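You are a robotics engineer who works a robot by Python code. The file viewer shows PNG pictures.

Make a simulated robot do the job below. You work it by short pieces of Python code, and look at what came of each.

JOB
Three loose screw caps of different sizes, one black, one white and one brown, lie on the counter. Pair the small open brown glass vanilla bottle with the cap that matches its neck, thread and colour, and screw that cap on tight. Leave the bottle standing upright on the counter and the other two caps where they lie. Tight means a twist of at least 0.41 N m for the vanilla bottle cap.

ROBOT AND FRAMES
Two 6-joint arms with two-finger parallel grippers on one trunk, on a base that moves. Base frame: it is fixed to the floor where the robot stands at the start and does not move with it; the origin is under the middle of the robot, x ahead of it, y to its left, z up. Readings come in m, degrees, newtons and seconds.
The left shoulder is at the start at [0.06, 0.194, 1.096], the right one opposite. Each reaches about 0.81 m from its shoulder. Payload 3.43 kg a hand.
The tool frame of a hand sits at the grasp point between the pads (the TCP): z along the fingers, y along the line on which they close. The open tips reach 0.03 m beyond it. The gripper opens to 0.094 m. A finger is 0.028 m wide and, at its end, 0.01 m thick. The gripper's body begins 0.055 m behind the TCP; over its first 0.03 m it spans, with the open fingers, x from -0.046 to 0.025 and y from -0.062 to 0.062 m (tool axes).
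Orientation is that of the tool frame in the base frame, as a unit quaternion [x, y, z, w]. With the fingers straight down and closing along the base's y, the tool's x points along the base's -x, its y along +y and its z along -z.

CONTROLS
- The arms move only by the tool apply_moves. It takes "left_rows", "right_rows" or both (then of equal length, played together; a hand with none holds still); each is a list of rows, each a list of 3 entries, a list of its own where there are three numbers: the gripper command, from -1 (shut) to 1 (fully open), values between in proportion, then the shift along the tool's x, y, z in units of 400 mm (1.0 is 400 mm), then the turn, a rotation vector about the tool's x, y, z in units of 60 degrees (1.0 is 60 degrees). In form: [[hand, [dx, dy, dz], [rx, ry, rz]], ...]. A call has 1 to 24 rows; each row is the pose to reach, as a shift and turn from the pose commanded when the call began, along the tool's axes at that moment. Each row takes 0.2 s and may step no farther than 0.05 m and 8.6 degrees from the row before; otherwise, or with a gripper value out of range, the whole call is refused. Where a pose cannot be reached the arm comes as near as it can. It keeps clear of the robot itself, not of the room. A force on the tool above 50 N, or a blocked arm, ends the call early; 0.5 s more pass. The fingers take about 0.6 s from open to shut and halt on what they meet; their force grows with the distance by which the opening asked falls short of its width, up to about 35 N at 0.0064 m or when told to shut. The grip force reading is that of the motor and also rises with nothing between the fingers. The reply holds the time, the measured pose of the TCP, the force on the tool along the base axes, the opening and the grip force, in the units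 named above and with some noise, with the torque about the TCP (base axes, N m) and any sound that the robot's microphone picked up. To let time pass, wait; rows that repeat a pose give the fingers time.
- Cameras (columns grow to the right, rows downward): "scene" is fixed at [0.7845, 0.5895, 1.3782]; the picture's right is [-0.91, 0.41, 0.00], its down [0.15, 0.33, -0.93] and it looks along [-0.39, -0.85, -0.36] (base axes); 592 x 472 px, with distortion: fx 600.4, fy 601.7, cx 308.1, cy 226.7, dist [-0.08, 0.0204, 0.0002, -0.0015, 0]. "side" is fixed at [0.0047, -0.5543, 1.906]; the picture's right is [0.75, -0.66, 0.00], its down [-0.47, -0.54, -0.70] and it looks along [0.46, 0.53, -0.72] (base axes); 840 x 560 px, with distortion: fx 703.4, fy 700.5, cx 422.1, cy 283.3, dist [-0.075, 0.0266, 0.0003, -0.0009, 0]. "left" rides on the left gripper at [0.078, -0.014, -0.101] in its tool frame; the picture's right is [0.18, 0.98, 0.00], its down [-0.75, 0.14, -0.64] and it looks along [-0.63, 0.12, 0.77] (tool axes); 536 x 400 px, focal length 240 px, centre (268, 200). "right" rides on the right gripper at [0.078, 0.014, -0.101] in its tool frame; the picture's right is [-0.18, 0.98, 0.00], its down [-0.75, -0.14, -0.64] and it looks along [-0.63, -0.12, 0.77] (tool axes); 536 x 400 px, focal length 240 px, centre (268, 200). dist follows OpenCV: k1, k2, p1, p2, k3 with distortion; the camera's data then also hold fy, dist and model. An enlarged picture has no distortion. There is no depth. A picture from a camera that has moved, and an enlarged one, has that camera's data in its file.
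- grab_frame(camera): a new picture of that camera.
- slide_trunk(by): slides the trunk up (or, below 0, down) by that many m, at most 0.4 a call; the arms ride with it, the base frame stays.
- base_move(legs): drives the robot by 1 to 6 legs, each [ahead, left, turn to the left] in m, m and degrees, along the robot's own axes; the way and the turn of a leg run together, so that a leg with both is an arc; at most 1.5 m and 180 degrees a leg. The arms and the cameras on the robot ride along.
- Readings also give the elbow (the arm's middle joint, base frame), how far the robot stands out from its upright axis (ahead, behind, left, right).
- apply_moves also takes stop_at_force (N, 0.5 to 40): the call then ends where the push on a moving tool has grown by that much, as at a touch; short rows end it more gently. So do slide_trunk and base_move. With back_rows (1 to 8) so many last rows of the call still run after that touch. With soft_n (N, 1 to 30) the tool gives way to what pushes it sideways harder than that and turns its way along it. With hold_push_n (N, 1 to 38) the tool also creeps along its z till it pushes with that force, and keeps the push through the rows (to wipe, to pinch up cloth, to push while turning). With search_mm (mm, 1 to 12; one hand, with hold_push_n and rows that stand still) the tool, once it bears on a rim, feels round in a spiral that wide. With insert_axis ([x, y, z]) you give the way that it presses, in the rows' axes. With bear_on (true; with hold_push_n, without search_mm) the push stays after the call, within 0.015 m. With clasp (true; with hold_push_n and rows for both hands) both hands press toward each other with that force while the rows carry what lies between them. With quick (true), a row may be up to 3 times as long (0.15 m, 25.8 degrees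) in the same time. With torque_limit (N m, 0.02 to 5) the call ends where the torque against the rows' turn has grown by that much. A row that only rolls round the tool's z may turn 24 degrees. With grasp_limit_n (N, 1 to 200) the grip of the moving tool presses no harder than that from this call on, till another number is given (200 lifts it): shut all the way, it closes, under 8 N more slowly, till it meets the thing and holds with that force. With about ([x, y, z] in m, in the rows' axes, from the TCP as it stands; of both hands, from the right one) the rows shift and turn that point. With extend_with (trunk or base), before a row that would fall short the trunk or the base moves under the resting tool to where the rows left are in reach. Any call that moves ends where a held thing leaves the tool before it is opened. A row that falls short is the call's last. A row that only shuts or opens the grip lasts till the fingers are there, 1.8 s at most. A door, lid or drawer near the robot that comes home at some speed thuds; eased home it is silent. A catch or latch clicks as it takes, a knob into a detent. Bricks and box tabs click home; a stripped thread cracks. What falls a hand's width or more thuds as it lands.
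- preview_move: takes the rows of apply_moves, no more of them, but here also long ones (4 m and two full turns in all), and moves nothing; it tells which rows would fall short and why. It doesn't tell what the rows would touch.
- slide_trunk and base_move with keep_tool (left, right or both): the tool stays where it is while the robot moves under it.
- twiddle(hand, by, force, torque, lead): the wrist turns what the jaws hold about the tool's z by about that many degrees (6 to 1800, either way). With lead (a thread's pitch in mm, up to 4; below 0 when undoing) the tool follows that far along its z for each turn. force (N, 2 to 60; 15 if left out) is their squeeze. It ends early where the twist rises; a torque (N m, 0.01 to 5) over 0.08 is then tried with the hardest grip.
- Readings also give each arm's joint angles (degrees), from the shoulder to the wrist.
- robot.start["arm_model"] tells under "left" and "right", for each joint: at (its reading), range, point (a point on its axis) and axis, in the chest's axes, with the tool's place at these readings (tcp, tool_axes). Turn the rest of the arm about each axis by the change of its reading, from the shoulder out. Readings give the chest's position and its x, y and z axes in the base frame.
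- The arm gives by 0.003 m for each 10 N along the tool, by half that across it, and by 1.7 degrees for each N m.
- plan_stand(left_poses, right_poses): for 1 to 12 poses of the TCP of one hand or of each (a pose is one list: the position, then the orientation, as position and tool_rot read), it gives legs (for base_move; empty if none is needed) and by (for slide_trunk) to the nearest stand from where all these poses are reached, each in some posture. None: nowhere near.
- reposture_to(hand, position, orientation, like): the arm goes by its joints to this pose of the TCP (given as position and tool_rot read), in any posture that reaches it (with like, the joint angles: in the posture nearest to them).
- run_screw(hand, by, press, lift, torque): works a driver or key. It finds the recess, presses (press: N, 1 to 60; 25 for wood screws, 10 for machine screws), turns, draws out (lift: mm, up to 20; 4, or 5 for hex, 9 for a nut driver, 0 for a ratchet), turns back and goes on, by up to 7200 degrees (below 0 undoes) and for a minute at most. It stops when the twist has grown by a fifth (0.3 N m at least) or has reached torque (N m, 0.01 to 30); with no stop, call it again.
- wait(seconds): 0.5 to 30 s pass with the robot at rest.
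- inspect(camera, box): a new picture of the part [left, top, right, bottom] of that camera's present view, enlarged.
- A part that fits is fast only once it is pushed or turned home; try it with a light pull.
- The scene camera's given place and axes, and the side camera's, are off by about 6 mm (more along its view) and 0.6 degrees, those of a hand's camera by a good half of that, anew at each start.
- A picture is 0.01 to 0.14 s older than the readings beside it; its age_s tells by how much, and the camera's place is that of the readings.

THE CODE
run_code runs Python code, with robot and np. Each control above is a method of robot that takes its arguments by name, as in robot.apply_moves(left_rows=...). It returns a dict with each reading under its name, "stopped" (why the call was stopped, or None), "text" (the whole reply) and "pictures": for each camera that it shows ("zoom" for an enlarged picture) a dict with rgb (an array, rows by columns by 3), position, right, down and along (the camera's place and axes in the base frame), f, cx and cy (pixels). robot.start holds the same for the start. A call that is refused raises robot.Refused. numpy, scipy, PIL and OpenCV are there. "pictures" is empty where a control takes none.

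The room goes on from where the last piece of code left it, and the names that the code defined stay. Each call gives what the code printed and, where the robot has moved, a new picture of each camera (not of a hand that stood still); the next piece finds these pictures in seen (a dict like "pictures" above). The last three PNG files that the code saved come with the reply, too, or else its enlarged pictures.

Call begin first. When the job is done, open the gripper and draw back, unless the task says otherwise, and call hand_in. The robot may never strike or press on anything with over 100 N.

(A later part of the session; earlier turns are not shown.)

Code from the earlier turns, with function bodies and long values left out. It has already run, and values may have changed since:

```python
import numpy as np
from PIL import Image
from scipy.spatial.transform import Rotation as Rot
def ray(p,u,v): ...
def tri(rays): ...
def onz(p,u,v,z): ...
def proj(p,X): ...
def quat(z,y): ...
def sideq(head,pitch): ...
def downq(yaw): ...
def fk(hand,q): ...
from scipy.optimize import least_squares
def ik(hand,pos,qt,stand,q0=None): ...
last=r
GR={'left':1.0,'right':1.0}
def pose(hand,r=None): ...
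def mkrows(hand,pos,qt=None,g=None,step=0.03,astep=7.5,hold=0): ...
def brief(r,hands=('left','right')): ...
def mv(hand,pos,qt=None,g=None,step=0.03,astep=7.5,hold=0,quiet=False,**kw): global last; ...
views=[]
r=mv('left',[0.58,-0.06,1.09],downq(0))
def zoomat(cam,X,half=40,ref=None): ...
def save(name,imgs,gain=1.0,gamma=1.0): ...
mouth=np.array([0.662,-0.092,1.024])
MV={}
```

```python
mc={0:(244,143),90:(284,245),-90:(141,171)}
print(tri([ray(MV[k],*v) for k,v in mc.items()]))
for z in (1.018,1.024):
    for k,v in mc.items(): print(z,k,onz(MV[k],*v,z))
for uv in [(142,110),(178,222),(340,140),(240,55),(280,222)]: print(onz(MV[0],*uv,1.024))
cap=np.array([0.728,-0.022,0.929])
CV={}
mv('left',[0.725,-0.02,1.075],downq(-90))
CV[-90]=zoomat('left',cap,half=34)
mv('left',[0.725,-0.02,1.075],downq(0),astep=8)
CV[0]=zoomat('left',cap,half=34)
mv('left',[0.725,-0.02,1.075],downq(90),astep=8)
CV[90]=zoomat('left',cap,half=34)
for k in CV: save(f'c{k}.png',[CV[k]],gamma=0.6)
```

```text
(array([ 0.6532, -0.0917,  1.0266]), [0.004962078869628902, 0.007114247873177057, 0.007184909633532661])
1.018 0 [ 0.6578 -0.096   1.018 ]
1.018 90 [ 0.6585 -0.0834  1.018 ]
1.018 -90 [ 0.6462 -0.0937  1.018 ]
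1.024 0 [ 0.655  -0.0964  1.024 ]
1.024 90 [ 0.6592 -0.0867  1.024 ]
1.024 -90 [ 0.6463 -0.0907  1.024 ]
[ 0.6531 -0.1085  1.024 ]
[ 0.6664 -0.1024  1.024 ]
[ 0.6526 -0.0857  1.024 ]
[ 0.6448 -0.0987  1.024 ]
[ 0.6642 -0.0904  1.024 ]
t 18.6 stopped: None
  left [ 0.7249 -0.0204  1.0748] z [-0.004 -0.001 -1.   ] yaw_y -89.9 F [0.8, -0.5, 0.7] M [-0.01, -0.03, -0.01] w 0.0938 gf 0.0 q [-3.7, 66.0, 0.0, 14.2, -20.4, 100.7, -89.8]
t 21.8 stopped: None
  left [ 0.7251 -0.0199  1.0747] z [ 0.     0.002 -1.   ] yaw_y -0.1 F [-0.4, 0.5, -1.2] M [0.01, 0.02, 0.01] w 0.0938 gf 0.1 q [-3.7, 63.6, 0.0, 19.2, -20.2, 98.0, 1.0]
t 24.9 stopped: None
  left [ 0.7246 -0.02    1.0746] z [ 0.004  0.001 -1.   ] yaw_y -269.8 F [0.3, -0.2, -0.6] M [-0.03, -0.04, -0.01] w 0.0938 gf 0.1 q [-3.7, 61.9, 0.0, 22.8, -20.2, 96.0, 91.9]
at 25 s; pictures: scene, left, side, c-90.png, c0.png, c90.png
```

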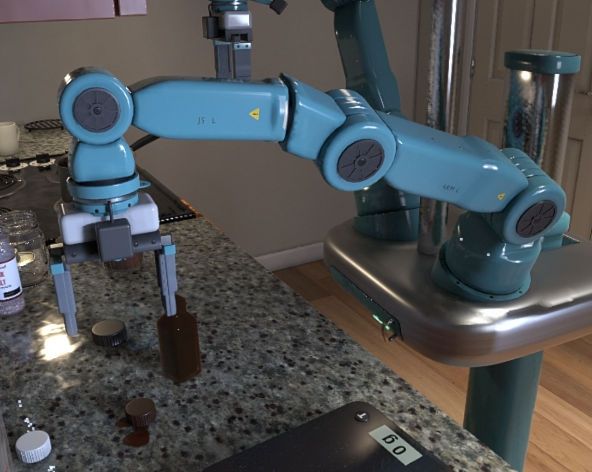

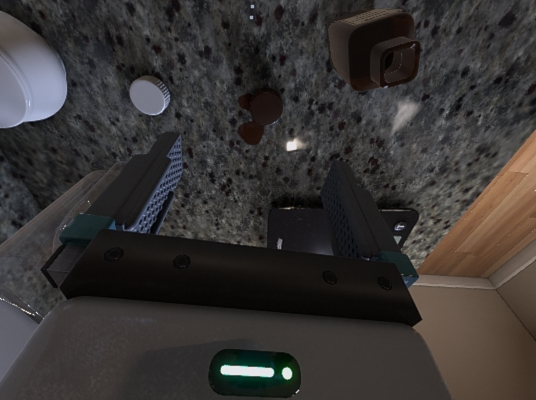

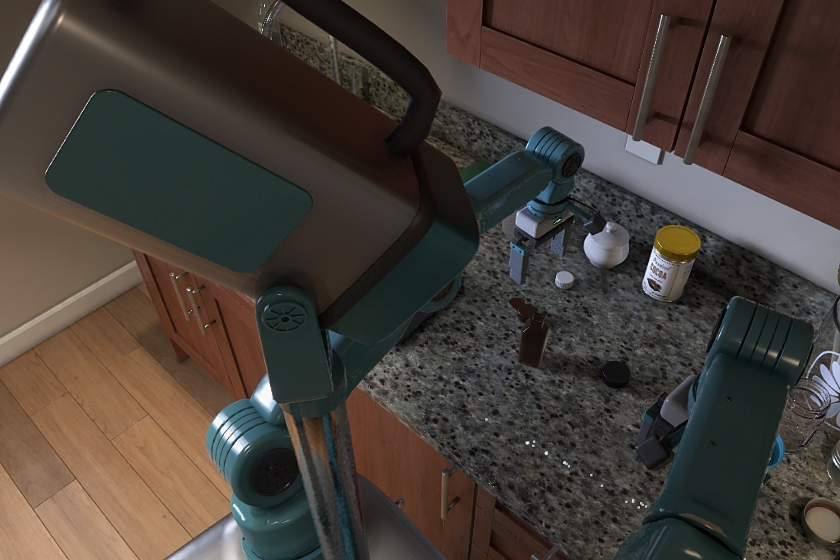

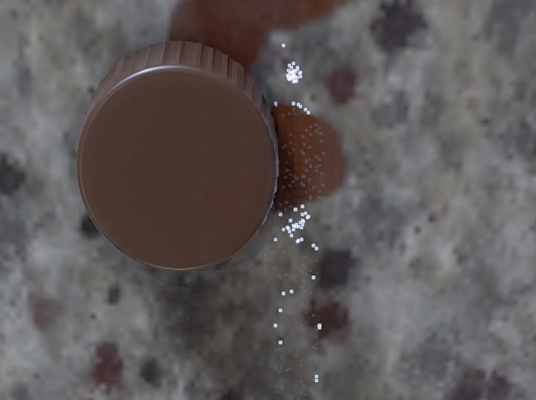

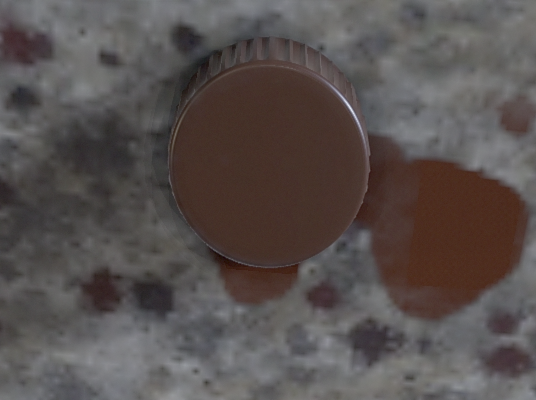

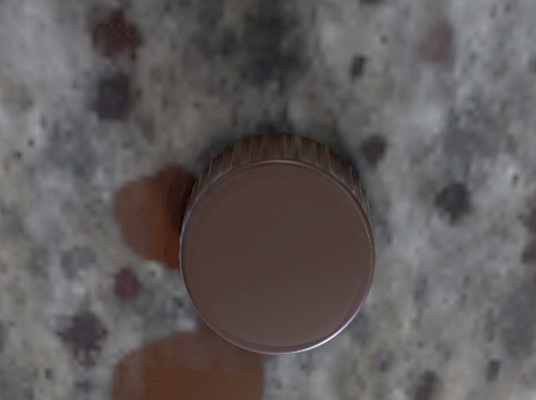

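```python
ce={-90:[(78,168),(277,168),(178,66),(176,269)],0:[(169,165),(370,165),(270,61),(268,267)],90:[(181,258),(376,256),(280,158),(278,354)]}
def corr(p,c):
    M=np.c_[p['right'],p['down'],p['along']]
    M2=M@Rot.from_rotvec(c[3:6]).as_matrix()
    q=dict(p);q['position']=np.array(p['position'])+M@c[:3]
    q['right'],q['down'],q['along']=M2.T
    return q
def res(x):
    c=x[:6];m=x[6:9];k=x[9:12];rad=x[12];o=[]
    for y,uv in mc.items(): o+=list((onz(corr(MV[y],c),*uv,m[2])-m)[:2]/0.0005)
    for y,pts in ce.items():
        for uv in pts: o.append((np.linalg.norm((onz(corr(CV[y],c),*uv,k[2])-k)[:2])-rad)/0.0006)
    # cap seen in the yaw 0 mouth view, left rim
    o+=list(c[:3]/0.0035)+list(c[3:]/np.radians(0.35))+[(m[2]-1.024)/0.005,(k[2]-0.929)/0.004]
    return np.array(o)
s=least_squares(res,np.r_[np.zeros(6),mouth,cap,0.017],x_scale=0.001)
print(s.x,res(s.x).round(1))
CL=s.x[:6]
for y,pts in ce.items():
    P=np.array([onz(CV[y],*uv,0.929) for uv in pts]);print(y,P.mean(0),np.linalg.norm(P[0]-P[1]),np.linalg.norm(P[2]-P[3]))
p=corr(seen['left'],CL)
print('white',np.linalg.norm(onz(p,129,97,0.929)-onz(p,164,97,0.929)), 'brown',np.linalg.norm(onz(p,250,107,0.929)-onz(p,283,107,0.929)))
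print('mouth from here',proj(p,s.x[6:9]))
zA=zoomat('left',s.x[6:9],half=40);save('a.png',[zA],gamma=.6);print(proj(corr(zA,CL),s.x[6:9]))
```

```text
[ 0.0064 -0.0013 -0.0006  0.0017  0.0036  0.0009  0.6527 -0.089   1.022
  0.7187 -0.0164  0.9306  0.0167] [ 0.2 -1.3 -0.7  0.5  0.5  0.8  0.2 -0.1 -0.1 -0.6  0.5  0.1 -0.4  0.4
 -0.2  0.3 -0.1 -0.2  1.8 -0.4 -0.2  0.3  0.6  0.1 -0.4  0.4]
-90 [ 0.7116 -0.0197  0.929 ] 0.033615690369324845 0.03318669017512202
0 [ 0.7224 -0.0234  0.929 ] 0.03401253859340968 0.033669317118778325
90 [ 0.7254 -0.0129  0.929 ] 0.03367270212232122 0.03350862369318707
white 0.03442022017597352 brown 0.033288462938824204
mouth from here [405.3696  60.2813]
[202.2905 221.465 ]
at 25 s; pictures: a.png
```

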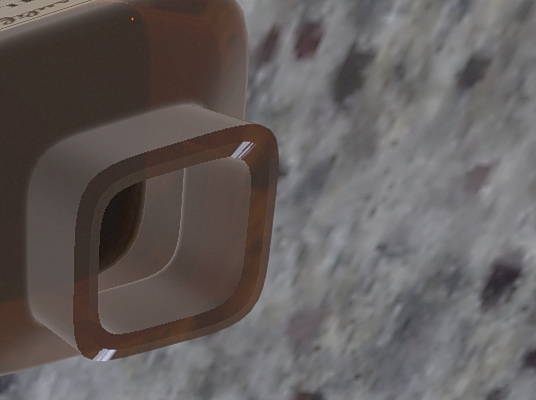

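```python
MV['A']=zA;mc['A']=(177,242)
s=least_squares(res,s.x,x_scale=0.001);print(s.x,res(s.x).round(1))
CL=s.x[:6];mouth=s.x[6:9].copy();cap=s.x[9:12].copy()
mv('left',[cap[0],cap[1],1.06],downq(45),astep=8)
mv('left',[cap[0],cap[1],0.985],downq(45),g=0.4,step=0.02)
z=zoomat('left',cap,half=45);save('a.png',[z],gamma=.6);print(proj(corr(z,CL),cap))
```

```text
[ 0.0066 -0.0013 -0.0045  0.0002  0.004  -0.0004  0.6525 -0.0889  1.0208
  0.7186 -0.0163  0.9274  0.0171] [ 0.2 -1.4 -0.8  0.3  0.5  0.6  0.1  0.4  0.1 -0.1 -0.  -0.7  0.5  0.1
 -0.3  0.4 -0.2  0.3  0.  -0.2  1.9 -0.4 -1.3  0.   0.7 -0.1 -0.6 -0.4]
t 26.6 stopped: None
  left [ 0.7194 -0.0164  1.0601] z [-0.003  0.003 -1.   ] yaw_y 45.0 F [-0.5, 0.2, 0.4] M [0.0, 0.01, 0.01] w 0.0938 gf 0.1 q [-2.9, 57.6, 0.0, 34.1, -20.1, 89.6, 48.5]
t 27.9 stopped: None
  left [ 0.7178 -0.0166  0.9851] z [ 0.003 -0.001 -1.   ] yaw_y 45.2 F [-0.5, 0.1, -0.3] M [-0.02, 0.04, 0.0] w 0.0658 gf 0.1 q [-0.3, 57.5, 0.0, 48.8, -20.8, 74.7, 51.2]
[225.594  218.3156]
at 28 s; pictures: scene, left, side, a.png
```

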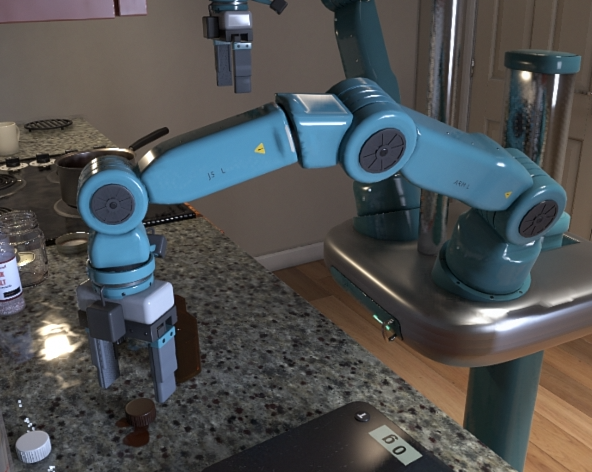

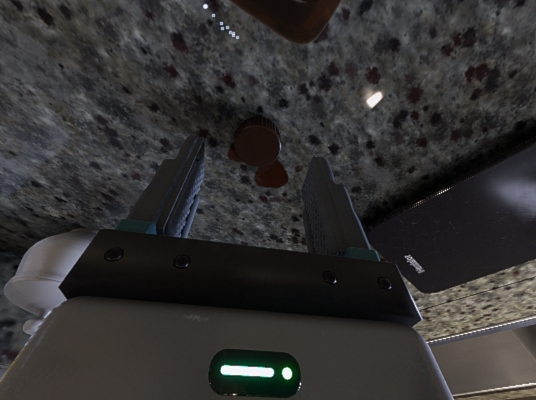

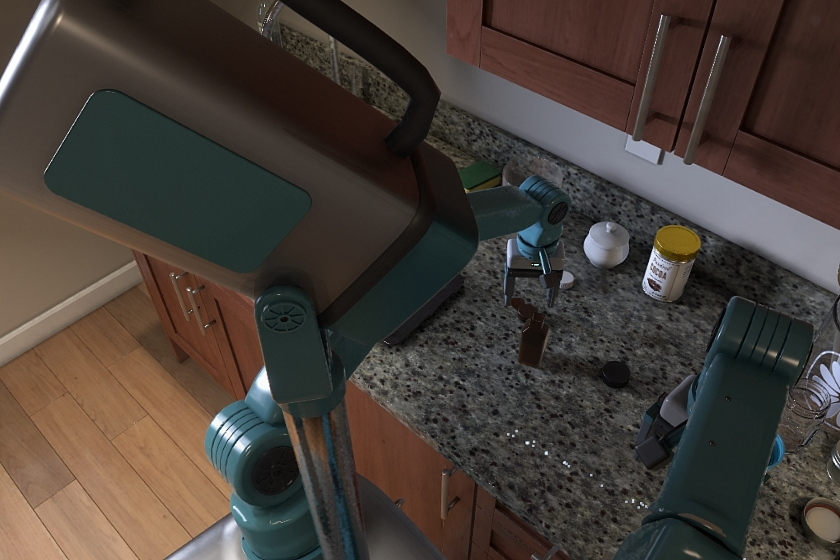

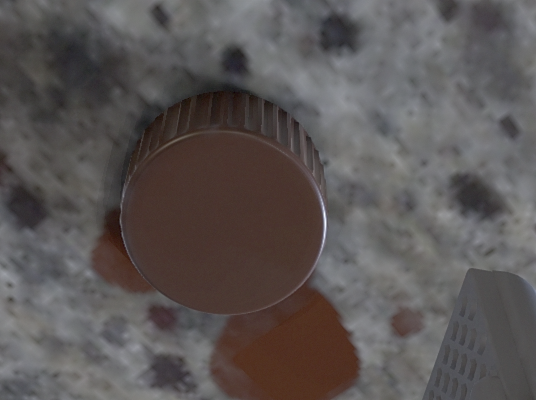

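```python
CV['b']=z;ce['b']=[(121,222),(327,222),(226,130),(224,314)]
mv('left',[cap[0],cap[1],1.0],downq(45),g=0.17)
mv('left',[cap[0],cap[1],1.0],downq(-45),astep=8,quiet=True)
mv('left',[cap[0],cap[1],1.0],downq(-135),astep=8,quiet=True)
mv('left',[cap[0],cap[1],0.975],downq(-135),step=0.015)
z=zoomat('left',cap,half=45);save('a.png',[z],gamma=.6);print(proj(corr(z,CL),cap))
```

```text
t 28.8 stopped: None
  left [ 0.7189 -0.016   0.9999] z [ 0.006  0.    -1.   ] yaw_y 44.7 F [0.2, 0.6, -0.4] M [-0.02, 0.03, 0.01] w 0.0548 gf 0.0 q [-0.8, 57.1, 0.0, 46.5, -20.5, 77.2, 50.2]
t 35.1 stopped: None
  left [ 0.7184 -0.0166  0.9743] z [ 0.001  0.003 -1.   ] yaw_y -134.6 F [-0.3, -0.3, -0.7] M [-0.01, -0.02, -0.02] w 0.0548 gf 0.0 q [0.0, 58.3, 0.0, 49.2, -21.0, 73.5, -128.3]
[225.5501 217.7333]
at 35 s; pictures: scene, left, side, a.png
```

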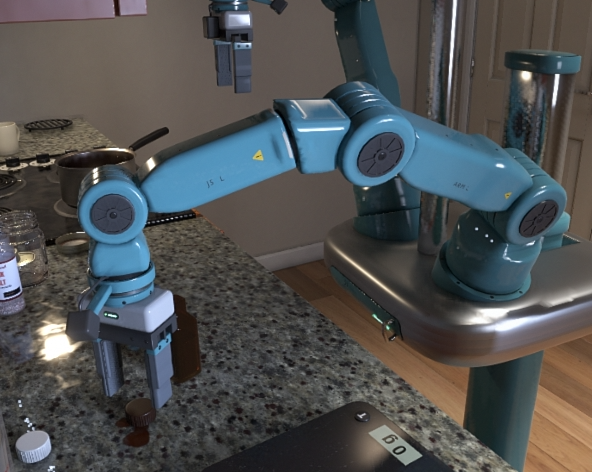

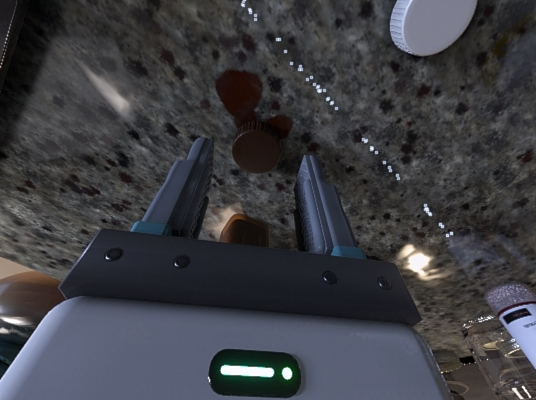

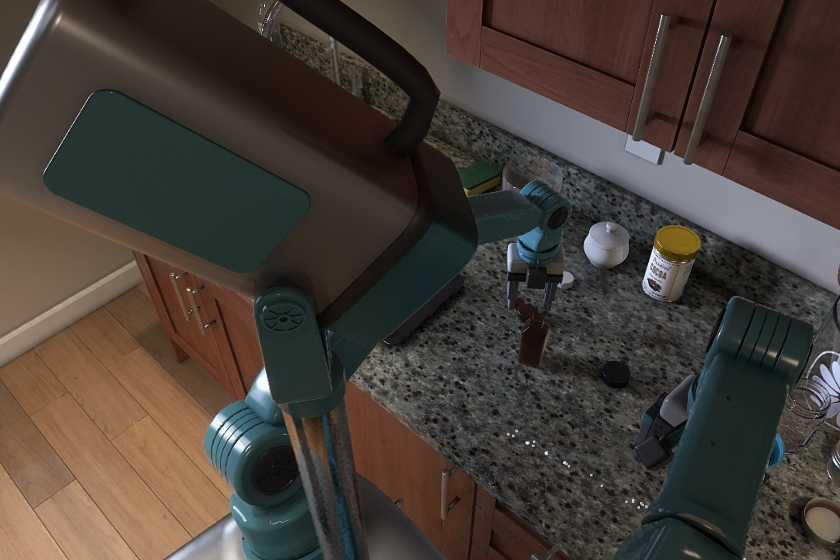

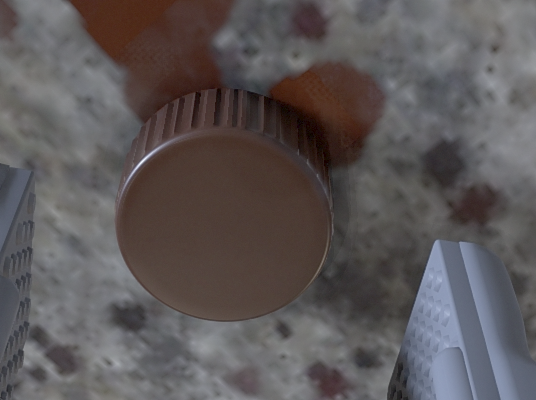

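```python
CV['c']=z;ce['c']=[(116,226),(332,226),(226,127),(222,321)]
s=least_squares(res,s.x,x_scale=0.001);print(s.x,res(s.x).round(1))
CL=s.x[:6];mouth=s.x[6:9].copy();cap=s.x[9:12].copy()
mv('left',[cap[0],cap[1],0.955],downq(-135),step=0.01)
r=mv('left',[cap[0],cap[1],0.935],downq(-135),step=0.002,stop_at_force=3)
print(r['text'])
```

```text
[ 0.007  -0.0032 -0.0038 -0.0084  0.0024 -0.0007  0.6526 -0.0888  1.0201
  0.7185 -0.0164  0.9302  0.0169] [ 0.2 -1.4 -1.2  0.4  0.5  0.3  0.5  0.7 -0.2  0.2  0.4 -1.1  0.4  0.2
 -0.1  0.3 -0.1  0.2  0.4 -0.5  0.  -0.1 -0.5 -0.2  0.2 -0.  -0.2  0.8
  2.  -0.9 -1.1 -1.4  0.4 -0.1 -0.8  0.3]
t 35.8 stopped: None
  left [ 0.7202 -0.0172  0.9554] z [-0.001 -0.009 -1.   ] yaw_y -135.1 F [0.1, -1.0, -1.1] M [0.01, -0.02, 0.02] w 0.0548 gf 0.0 q [0.8, 59.8, 0.0, 49.7, -20.7, 71.5, -128.9]
t 38.1 stopped: stopped in row 9 (left hand): the force on the tool changed by as much as was asked; the commanded pose now lies on the row's line, as far along as the tool got
  left [ 0.7176 -0.0164  0.943 ] z [ 0.001  0.003 -1.   ] yaw_y -135.1 F [-0.7, 0.5, 0.6] M [0.01, 0.03, 0.0] w 0.0548 gf 0.1 q [1.1, 59.9, 0.0, 51.7, -21.5, 69.2, -128.3]
time_s: 38.1
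left_position: [0.7176, -0.0164, 0.943]
left_tool_rot: [0.924, 0.382, 0.001, -0.001]
left_force: [-0.7, 0.5, 0.6]
left_moment: [0.01, 0.03, 0.0]
left_grip_width: 0.0548
left_finger_force: 0.1
left_joint angles: [1.1, 59.9, 0.0, 51.7, -21.5, 69.2, -128.3]
left_elbow: [0.4451, 0.004, 1.219]
right_position: [0.4444, -0.4586, 1.2494]
right_tool_rot: [0.001, 1.0, 0.0, 0.0]
right_force: [-0.5, -0.1, 0.1]
right_moment: [0.02, -0.02, -0.01]
right_grip_width: 0.094
right_finger_force: 0.0
right_joint angles: [-18.7, -1.2, 0.0, 93.4, -19.0, 94.2, 18.4]
right_elbow: [0.1753, -0.537, 1.4042]
left joints allow a turn about the tool's z of: [40.0, -300.0]
trunk travel left (down, up): [-0.528, 0.062]
robot x, y, heading: [0.0887, -0.2403, -0.1]
stands out: [0.694, 0.308, 0.356, 0.364]
chest position: [0.0899, -0.241, 1.0989]
chest axes: [[1.0, -0.0009, 0.0002], [0.0009, 1.0, 0.0001], [-0.0002, -0.0001, 1.0]]
stopped in row 9 (left hand): the force on the tool changed by as much as was asked; the commanded pose now lies on the row's line, as far along as the tool got
at 38 s; pictures: scene, left, side
```

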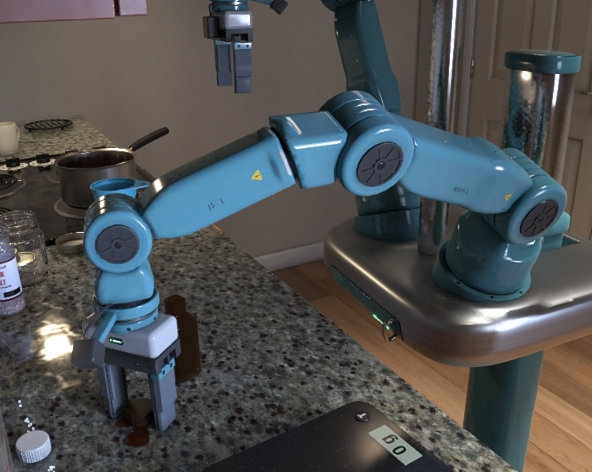

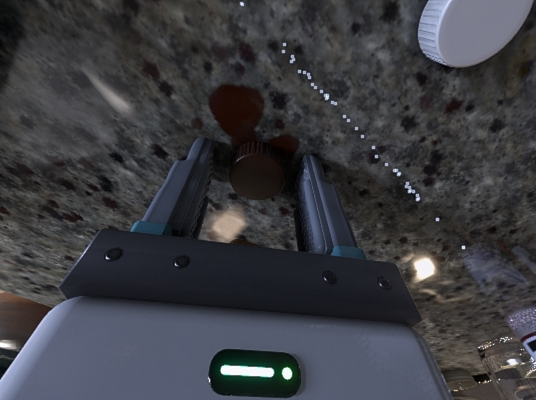

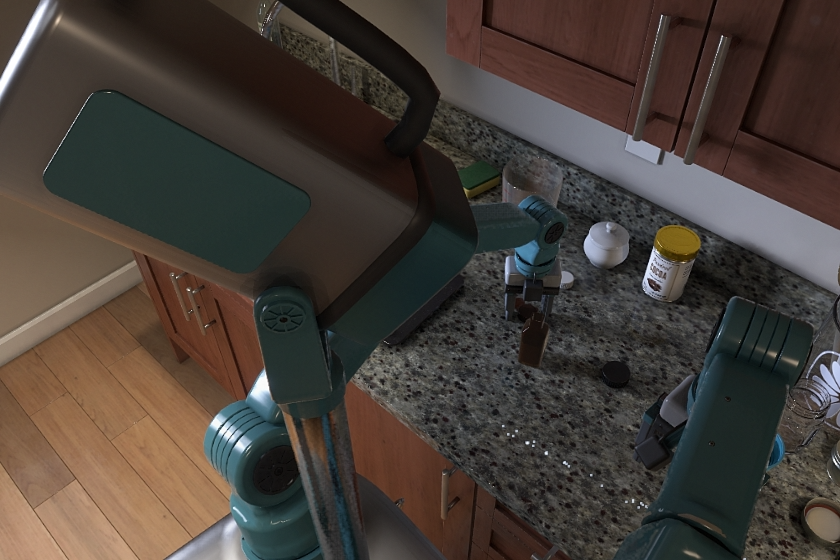

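```python
mv('left',[cap[0],cap[1],0.9447],downq(-135),hold=2)
def grip(hand,g,n=3,**kw):
    global last
    r=robot.apply_moves(**{hand+'_rows':[[g,[0,0,0],[0,0,0]]]*n},**kw);GR[hand]=g;last={**last,**r};brief(r,(hand,));return r
grip('left',-0.1,n=2)
z=zoomat('left',cap,half=45);save('a.png',[z],gamma=.6);print(proj(corr(z,CL),cap))
r=grip('left',-1,n=6,grasp_limit_n=20)
z=zoomat('left',cap,half=45);save('b.png',[z],gamma=.6);print(proj(corr(z,CL),cap))
zc=z;pgrasp=pose('left')
z2=zoomat('scene',cap,half=40);save('c.png',[z2],gamma=.7)
```

```text
t 38.7 stopped: None
  left [ 0.7184 -0.0171  0.9454] z [ 0.004  0.002 -1.   ] yaw_y -135.1 F [0.0, 0.3, -0.3] M [-0.01, 0.02, 0.0] w 0.0548 gf 0.0 q [1.0, 60.2, 0.0, 51.0, -21.5, 69.7, -128.4]
t 39.5 stopped: None
  left [ 0.7185 -0.0171  0.9453] z [ 0.004  0.002 -1.   ] yaw_y -135.1 F [-0.7, -0.2, 0.0] M [-0.01, -0.02, -0.02] w 0.0418 gf 0.0 q [1.0, 60.2, 0.0, 50.9, -21.5, 69.7, -128.4]
[216.8007 219.4344]
t 41.3 stopped: None
  left [ 0.7184 -0.0171  0.9453] z [ 0.004  0.002 -1.   ] yaw_y -135.1 F [0.7, -0.2, -0.2] M [0.0, -0.02, -0.02] w 0.0331 gf 20.7 q [1.0, 60.2, 0.0, 51.0, -21.5, 69.7, -128.4]
[216.839  219.4707]
at 41 s; pictures: scene, left, side, a.png, b.png, c.png
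```

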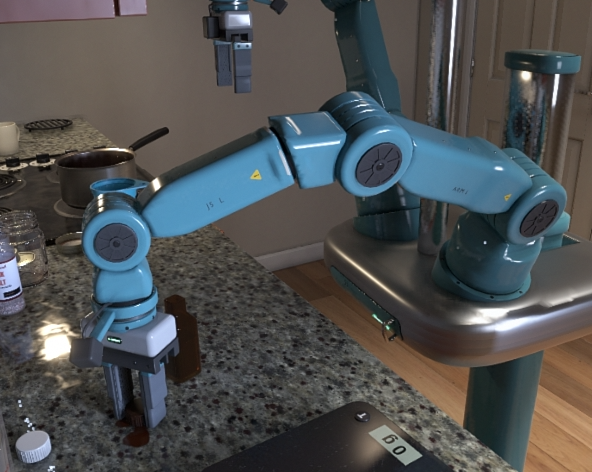

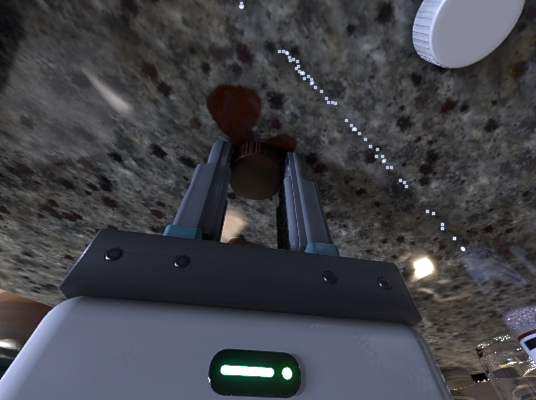

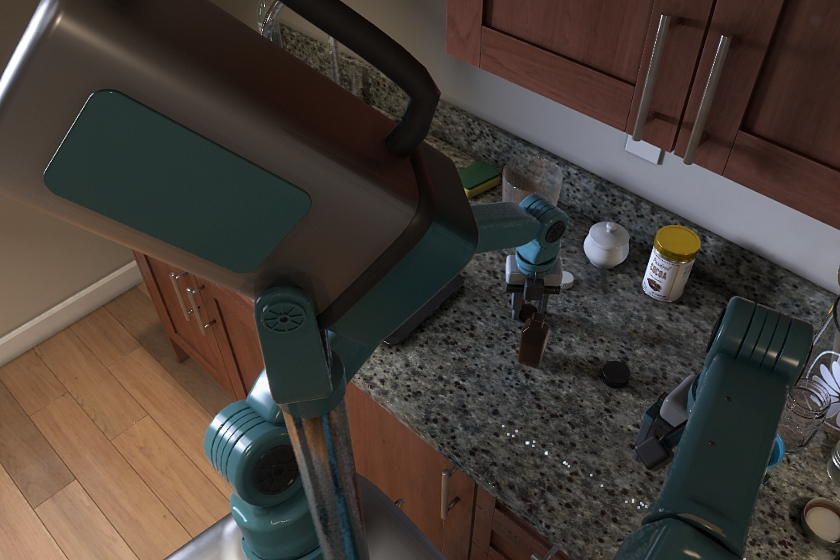

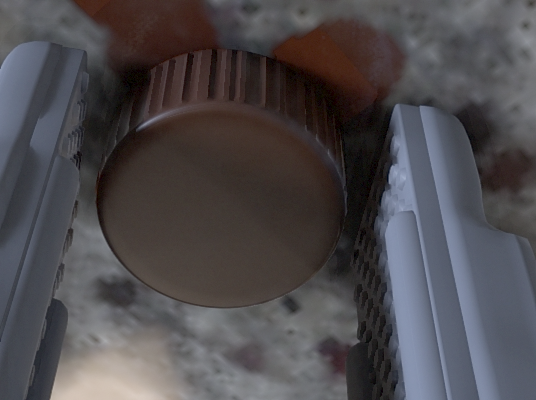

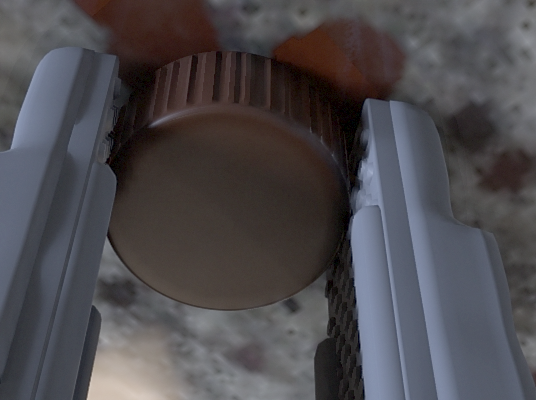

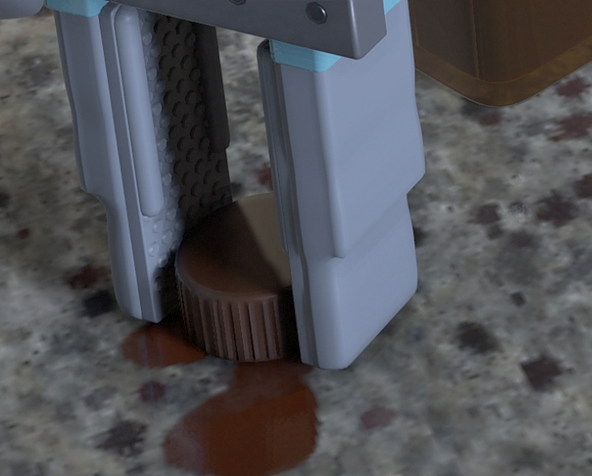

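```python
mv('left',[cap[0],cap[1],0.97],downq(-135),step=0.01,quiet=True)
mv('left',[cap[0]-0.02,cap[1]+0.02,1.06],downq(-135),step=0.02,quiet=True)
mv('left',[0.66,0.04,1.08],downq(-45),step=0.02)
for k,segs in {90:[((189,225),(215,305)),((362,185),(379,270)),((215,180),(320,158)),((250,328),(350,305))],0:[((141,115),(172,208)),((328,80),(346,170)),((175,68),(280,46)),((215,236),(315,213))],-90:[((36,150),(72,232)),((220,105),(242,195)),((70,98),(170,76)),((115,263),(215,240))]}.items():
    p=corr(MV[k],CL)
    o=[]
    for a,b in segs:
        d=onz(p,*b,1.02)-onz(p,*a,1.02);o.append(np.degrees(np.arctan2(d[1],d[0]))%90)
    print(k,np.round(o,1))
st=(0.09,-0.241,0,1.098)
for hd in (27,):
  for pit in (12,18):
    for back,up in ((0,0),(0.08,0.02),(0.12,0.12)):
        P=[mouth[0]-back*np.cos(np.radians(hd)),mouth[1]-back*np.sin(np.radians(hd)),0.963+up]
        print(hd,pit,back,ik('right',P,sideq(hd,pit),st,[-25,55,0,110,3,-60,160]))
```

```text
t 46.8 stopped: None
  left [0.6594 0.0386 1.0791] z [-0.002 -0.004 -1.   ] yaw_y -44.9 F [0.2, 0.0, 0.3] M [0.0, 0.01, 0.0] w 0.0331 gf 20.6 q [2.0, 38.9, 0.0, 62.7, -20.2, 78.5, -42.7]
90 [25.5 23.9 24.2 26.5]
0 [25.2 23.2 22.8 25.1]
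-90 [27.2 22.3 23.3 25. ]
27 12 0 (array([-32.8,  65.9,   0. , 104.8,  12. , -60.6, 158.9]), 0.0, array([ 0.4069, -0.3137,  1.2466]))
27 12 0.08 (array([-35.7,  57.9,   0. , 124.7,  13.8, -72.2, 161.6]), 0.0, array([ 0.3847, -0.3252,  1.2869]))
27 12 0.12 (array([-42.5,  37.5,   0. , 134.9,  22.1, -62.6, 157.9]), 0.0, array([ 0.3139, -0.3741,  1.3667]))
27 18 0 (array([-33.6,  63.3,   0. , 104.4,  16.1, -52.2, 156.4]), 0.0, array([ 0.4007, -0.3178,  1.26  ]))
27 18 0.08 (array([-36.6,  54.5,   0. , 124.3,  17.2, -63. , 159.7]), 0.0, array([ 0.3752, -0.3325,  1.3019]))
27 18 0.12 (array([-43.2,  34.4,   0. , 133.1,  27. , -52.7, 153.8]), 0.0, array([ 0.3028, -0.3844,  1.3753]))
at 47 s; pictures: scene, left, side
```

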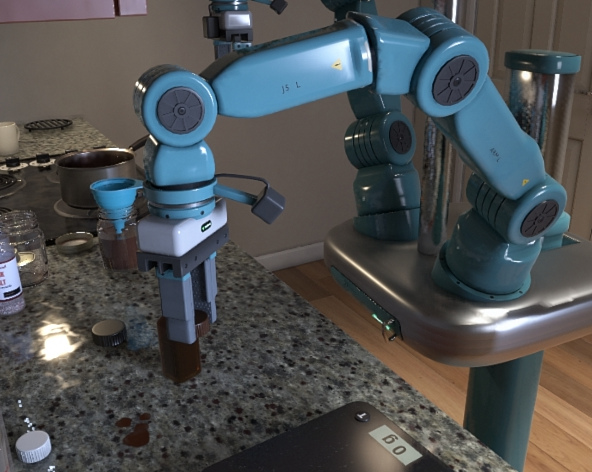

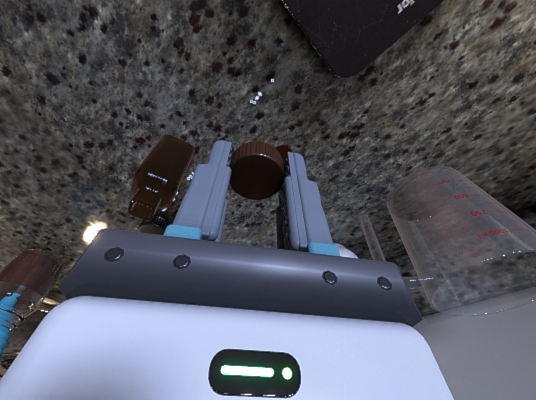

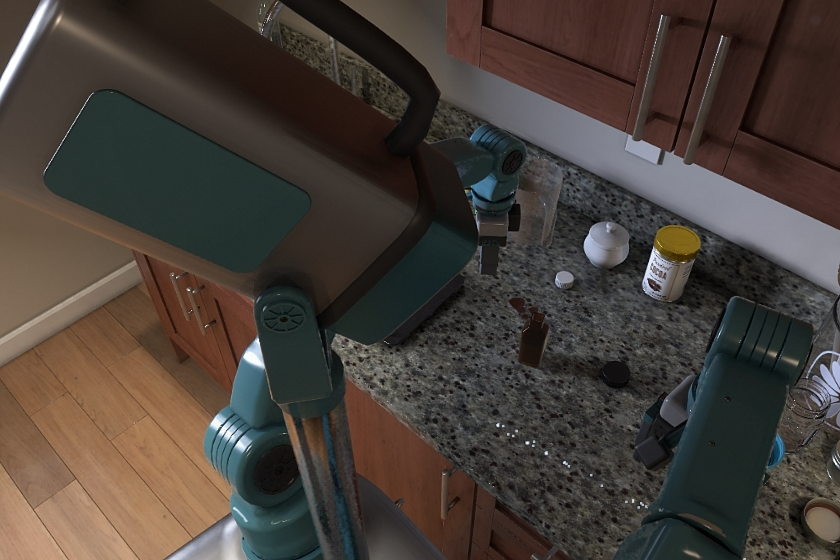

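```python
HD=24.5;PIT=11
u=np.array([np.cos(np.radians(HD)),np.sin(np.radians(HD)),0]);vv=np.array([-u[1],u[0],0])
pre=np.array([mouth[0],mouth[1],0])-0.11*u-0.08*vv+[0,0,1.08]
qg,e,el=ik('right',pre,sideq(HD,PIT),st,[-25,55,0,110,3,-60,160]);print(pre,qg,e,el)
q0=np.array(last['right_joint angles'])
for t in np.linspace(0,1,11):
    p,R,pts=fk('right',q0+(qg-q0)*t);o=np.array([st[0],st[1],st[3]])
    print(round(t,1),p+o,'wrist',pts[5]+o,'cam',p+o+R@[0.078,0.014,-0.101])
```

```text
[ 0.5857 -0.2072  1.08  ] [-29.6  34.6   0.  136.   10.8 -62.2 158.9] 0.0 [ 0.3328 -0.4212  1.3611]
0.0 [ 0.445  -0.4595  1.2497] wrist [ 0.445  -0.4596  1.4547] cam [ 0.367  -0.4455  1.3506]
0.1 [ 0.487  -0.413   1.2178] wrist [ 0.4623 -0.4337  1.4203] cam [ 0.4013 -0.3944  1.3115]
0.2 [ 0.5208 -0.3655  1.1897] wrist [ 0.4742 -0.4086  1.3846] cam [ 0.4321 -0.3428  1.2797]
0.3 [ 0.5469 -0.32    1.1654] wrist [ 0.4806 -0.385   1.3481] cam [ 0.4595 -0.2947  1.2559]
0.4 [ 0.5666 -0.2793  1.1447] wrist [ 0.4819 -0.3632  1.3115] cam [ 0.4835 -0.2542  1.2394]
0.5 [ 0.5808 -0.2455  1.1274] wrist [ 0.4783 -0.3437  1.2753] cam [ 0.5039 -0.2245  1.2281]
0.6 [ 0.5903 -0.2202  1.1128] wrist [ 0.4702 -0.3269  1.2401] cam [ 0.52   -0.2078  1.2195]
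0.7 [ 0.5957 -0.204   1.1007] wrist [ 0.458  -0.313   1.2064] cam [ 0.5304 -0.2043  1.2112]
0.8 [ 0.5969 -0.197   1.0909] wrist [ 0.4423 -0.3023  1.1748] cam [ 0.5337 -0.2128  1.2015]
0.9 [ 0.5938 -0.1985  1.0838] wrist [ 0.4237 -0.2948  1.1456] cam [ 0.5287 -0.2307  1.1897]
1.0 [ 0.5858 -0.2072  1.0801] wrist [ 0.4027 -0.2906  1.1193] cam [ 0.5149 -0.2549  1.1759]
at 47 s; pictures: none, as the robot has not moved
```

```python
r=robot.reposture_to(hand='right',position=list(map(float,pre)),orientation=list(map(float,sideq(HD,PIT))),like=list(map(float,qg)))
last={**last,**r};brief(r)
```

```text
t 50.7 stopped: None
  left [0.6593 0.0388 1.0793] z [-0.002 -0.006 -1.   ] yaw_y -45.0 F [1.3, -0.8, -0.1] M [0.05, 0.01, 0.0] w 0.0331 gf 20.8 q [2.0, 38.9, 0.0, 62.7, -20.2, 78.5, -42.8]
  right [ 0.5848 -0.2069  1.0792] z [ 0.894  0.407 -0.189] yaw_y -155.6 F [0.1, 0.8, -0.6] M [0.0, -0.01, 0.0] w 0.094 gf 0.1 q [-29.5, 34.8, 0.0, 136.0, 10.7, -62.5, 159.2]
at 51 s; pictures: scene, right, side
```

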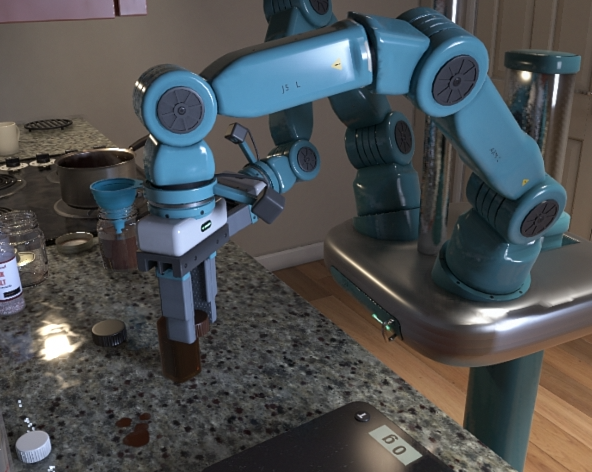

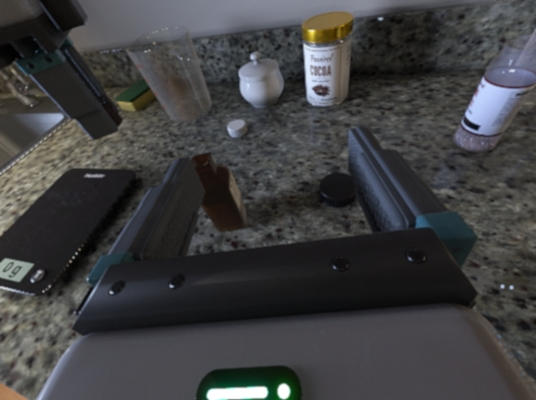

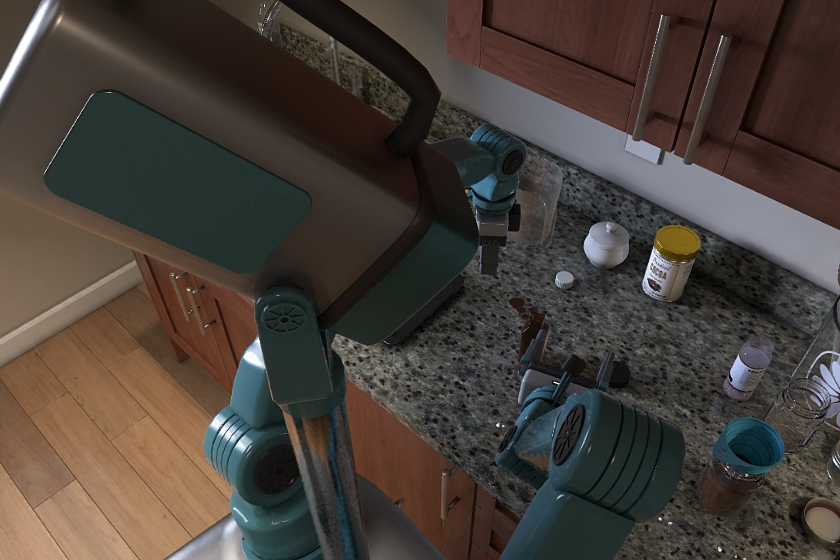

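```python
B0=np.array([mouth[0],mouth[1],0])
RQ=sideq(HD,PIT)
mv('right',B0-0.09*u-0.03*vv+[0,0,1.01],RQ,quiet=True)
mv('right',B0-0.08*u+[0,0,0.975],RQ,step=0.02,hold=1)
p=robot.grab_frame(camera='right')['pictures']['right']
print(proj(p,mouth),proj(p,B0+[0,0,0.913]-0.02*u))
z=robot.inspect(camera='right',box=[160,30,380,230])['pictures']['zoom'];save('a.png',[z],gamma=.7)
print(proj(z,mouth),[proj(z,B0+[0,0,0.913]-0.02*u+s*0.02*vv) for s in (1,-1)])
```

```text
t 53.8 stopped: None
  right [ 0.5813 -0.1359  0.9903] z [ 0.891  0.413 -0.188] yaw_y -155.2 F [0.5, -0.3, 0.3] M [0.0, 0.0, -0.02] w 0.094 gf 0.0 q [-35.5, 57.3, 0.0, 126.0, 15.2, -74.6, 161.9]
[238.0735  72.0178] [268.0792 195.8847]
[204.1595  84.0889] [array([223.5613, 337.5496]), array([305.6357, 325.8675])]
at 54 s; pictures: scene, right, side, a.png
```

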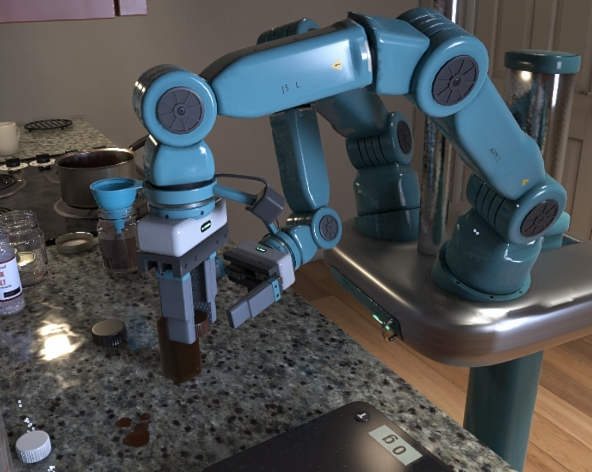

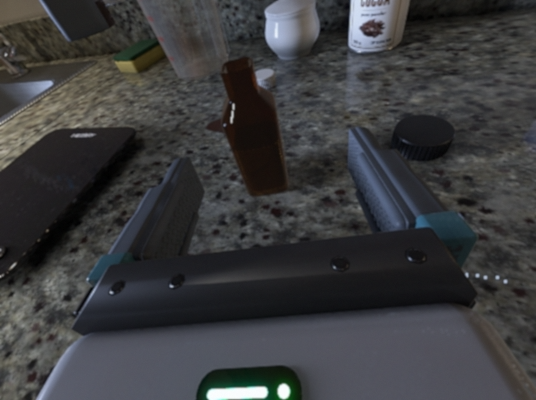

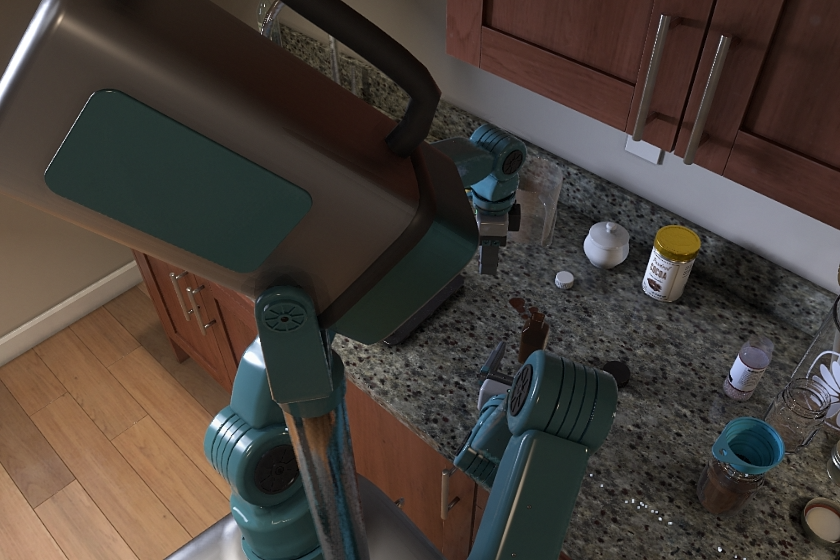

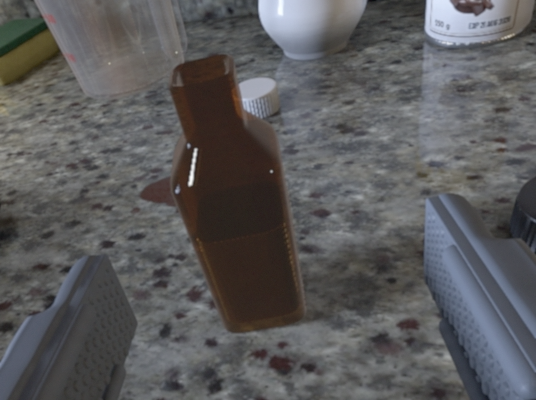

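```python
print(last['text'])
print('---')
print(robot.preview_move(right_rows=mkrows('right',B0-0.08*u+[0,0,0.975],RQ,step=0.01))['text'])
print('---')
print(robot.preview_move(right_rows=mkrows('right',B0+[0,0,0.96],RQ,step=0.01))['text'])
```

```text
time_s: 53.8
left_position: [0.6592, 0.0385, 1.0794]
left_tool_rot: [0.383, 0.924, -0.003, 0.0]
left_force: [0.0, -1.1, 0.1]
left_moment: [0.01, 0.01, -0.03]
left_grip_width: 0.0331
left_finger_force: 20.6
left_joint angles: [2.0, 38.9, 0.0, 62.7, -20.2, 78.5, -42.9]
left_elbow: [0.377, 0.0403, 1.3085]
right_position: [0.5813, -0.1359, 0.9903]
right_tool_rot: [0.753, 0.165, 0.622, -0.138]
right_force: [0.5, -0.3, 0.3]
right_moment: [0.0, 0.0, -0.02]
right_grip_width: 0.094
right_finger_force: 0.0
right_joint angles: [-35.5, 57.3, 0.0, 126.0, 15.2, -74.6, 161.9]
right_elbow: [0.3828, -0.3271, 1.2893]
right hand out of reach, approached as far as the arm can: row 3 (row 3: the arm would meet the robot's body; short by 0.018 m and 0.0 degrees)
right joints allow a turn about the tool's z of: [10.0, -330.0]
trunk travel left (down, up): [-0.528, 0.062]
robot x, y, heading: [0.0887, -0.2403, -0.1]
stands out: [0.621, 0.308, 0.355, 0.356]
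chest position: [0.0887, -0.2402, 1.0988]
chest axes: [[1.0, -0.0009, 0.0], [0.0009, 1.0, 0.0003], [0.0, -0.0003, 1.0]]
---
right hand would fall short: row 1, 2, 3 (row 1: the arm would meet the robot's body; short by 0.007 m and 0.0 degrees; the last pose is in reach with the trunk moved by -0.15 m; with extend_with the robot looks for a place from which the rows are in reach)
---
right hand would fall short: row 1, 2, 3, 4, 5, 6, 7, 8, 9, 10 (row 1: the arm would meet the robot's body; short by 0.007 m and 0.0 degrees; the last pose is in reach with the trunk moved by -0.15 m; with extend_with the robot looks for a place from which the rows are in reach)
at 54 s; pictures: scene, side
```

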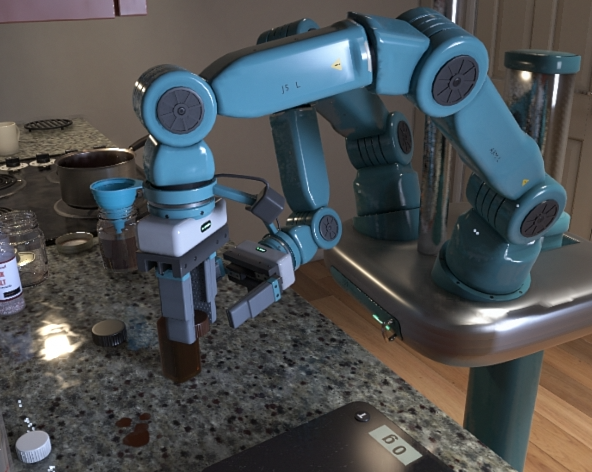

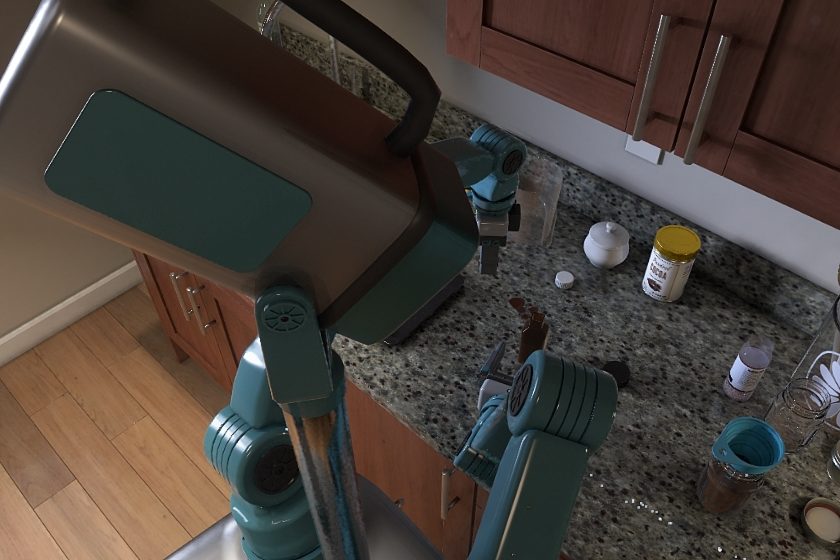

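```python
def pv(hand,pos,qt):
    rows=mkrows(hand,pos,qt,step=10,astep=1000)
    return robot.preview_move(**{hand+'_rows':rows})['text'].split('\n')[0][:220]
for pit in (11,16,22):
    for back,zz_ in ((0,0.96),(0,0.97),(-0.02,0.96),(-0.05,0.96),(0.05,0.97)):
        print(pit,back,zz_,pv('right',B0-back*u+[0,0,zz_],sideq(HD,pit)))
```

```text
11 0 0.96 right hand would fall short: row 1 (row 1: the arm would meet the robot's body; short by 0.089 m and 0.0 degrees; the last pose is in reach with the trunk moved by -0.15 m; with extend_with the robot looks for a place fr
11 0 0.97 right hand would fall short: row 1 (row 1: the arm would meet the robot's body; short by 0.085 m and 0.0 degrees; the last pose is in reach with the trunk moved by -0.15 m; with extend_with the robot looks for a place fr
11 -0.02 0.96 right hand would fall short: row 1 (row 1: the arm would meet the robot's body; short by 0.105 m and 0.0 degrees; the last pose is in reach with the trunk moved by -0.15 m; with extend_with the robot looks for a place fr
11 -0.05 0.96 right hand would fall short: row 1 (row 1: the arm would meet the robot's body; short by 0.127 m and 0.0 degrees; the last pose is in reach with the trunk moved by -0.2 m; with extend_with the robot looks for a place fro
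11 0.05 0.97 right hand would fall short: row 1 (row 1: the arm would meet the robot's body; short by 0.042 m and 0.0 degrees; the last pose is in reach with the trunk moved by -0.15 m; with extend_with the robot looks for a place fr
16 0 0.96 right hand would fall short: row 1 (row 1: the arm would meet the robot's body; short by 0.088 m and 5.0 degrees; the last pose is in reach with the trunk moved by -0.15 m; with extend_with the robot looks for a place fr
16 0 0.97 right hand would fall short: row 1 (row 1: the arm would meet the robot's body; short by 0.084 m and 5.0 degrees; the last pose is in reach with the trunk moved by -0.1 m; with extend_with the robot looks for a place fro
16 -0.02 0.96 right hand would fall short: row 1 (row 1: the arm would meet the robot's body; short by 0.102 m and 4.0 degrees; the last pose is in reach with the trunk moved by -0.15 m; with extend_with the robot looks for a place fr
16 -0.05 0.96 right hand would fall short: row 1 (row 1: the arm would meet the robot's body; short by 0.115 m and 4.0 degrees; the last pose is in reach with the trunk moved by -0.2 m; with extend_with the robot looks for a place fro
16 0.05 0.97 right hand would fall short: row 1 (row 1: the arm would meet the robot's body; short by 0.042 m and 5.0 degrees; the last pose is in reach with the trunk moved by -0.1 m; with extend_with the robot looks for a place fro
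22 0 0.96 right hand would fall short: row 1 (row 1: the arm would meet the robot's body; short by 0.084 m and 11.0 degrees; the last pose is in reach with the trunk moved by -0.1 m; with extend_with the robot looks for a place fr
22 0 0.97 right hand would fall short: row 1 (row 1: the arm would meet the robot's body; short by 0.077 m and 10.0 degrees; the last pose is in reach with the trunk moved by -0.1 m; with extend_with the robot looks for a place fr
22 -0.02 0.96 right hand would fall short: row 1 (row 1: the arm would meet the robot's body; short by 0.094 m and 9.0 degrees; the last pose is in reach with the trunk moved by -0.15 m; with extend_with the robot looks for a place fr
22 -0.05 0.96 right hand would fall short: row 1 (row 1: the arm would meet the robot's body; short by 0.102 m and 8.0 degrees; no clear posture reaches the last pose from here; it does with the base 0.071 m ahead and 0.071 to the lef
22 0.05 0.97 right hand would fall short: row 1 (row 1: the arm would meet the robot's body; short by 0.042 m and 12.0 degrees; the last pose is in reach with the trunk moved by -0.1 m; with extend_with the robot looks for a place fr
at 54 s; pictures: scene, side
```

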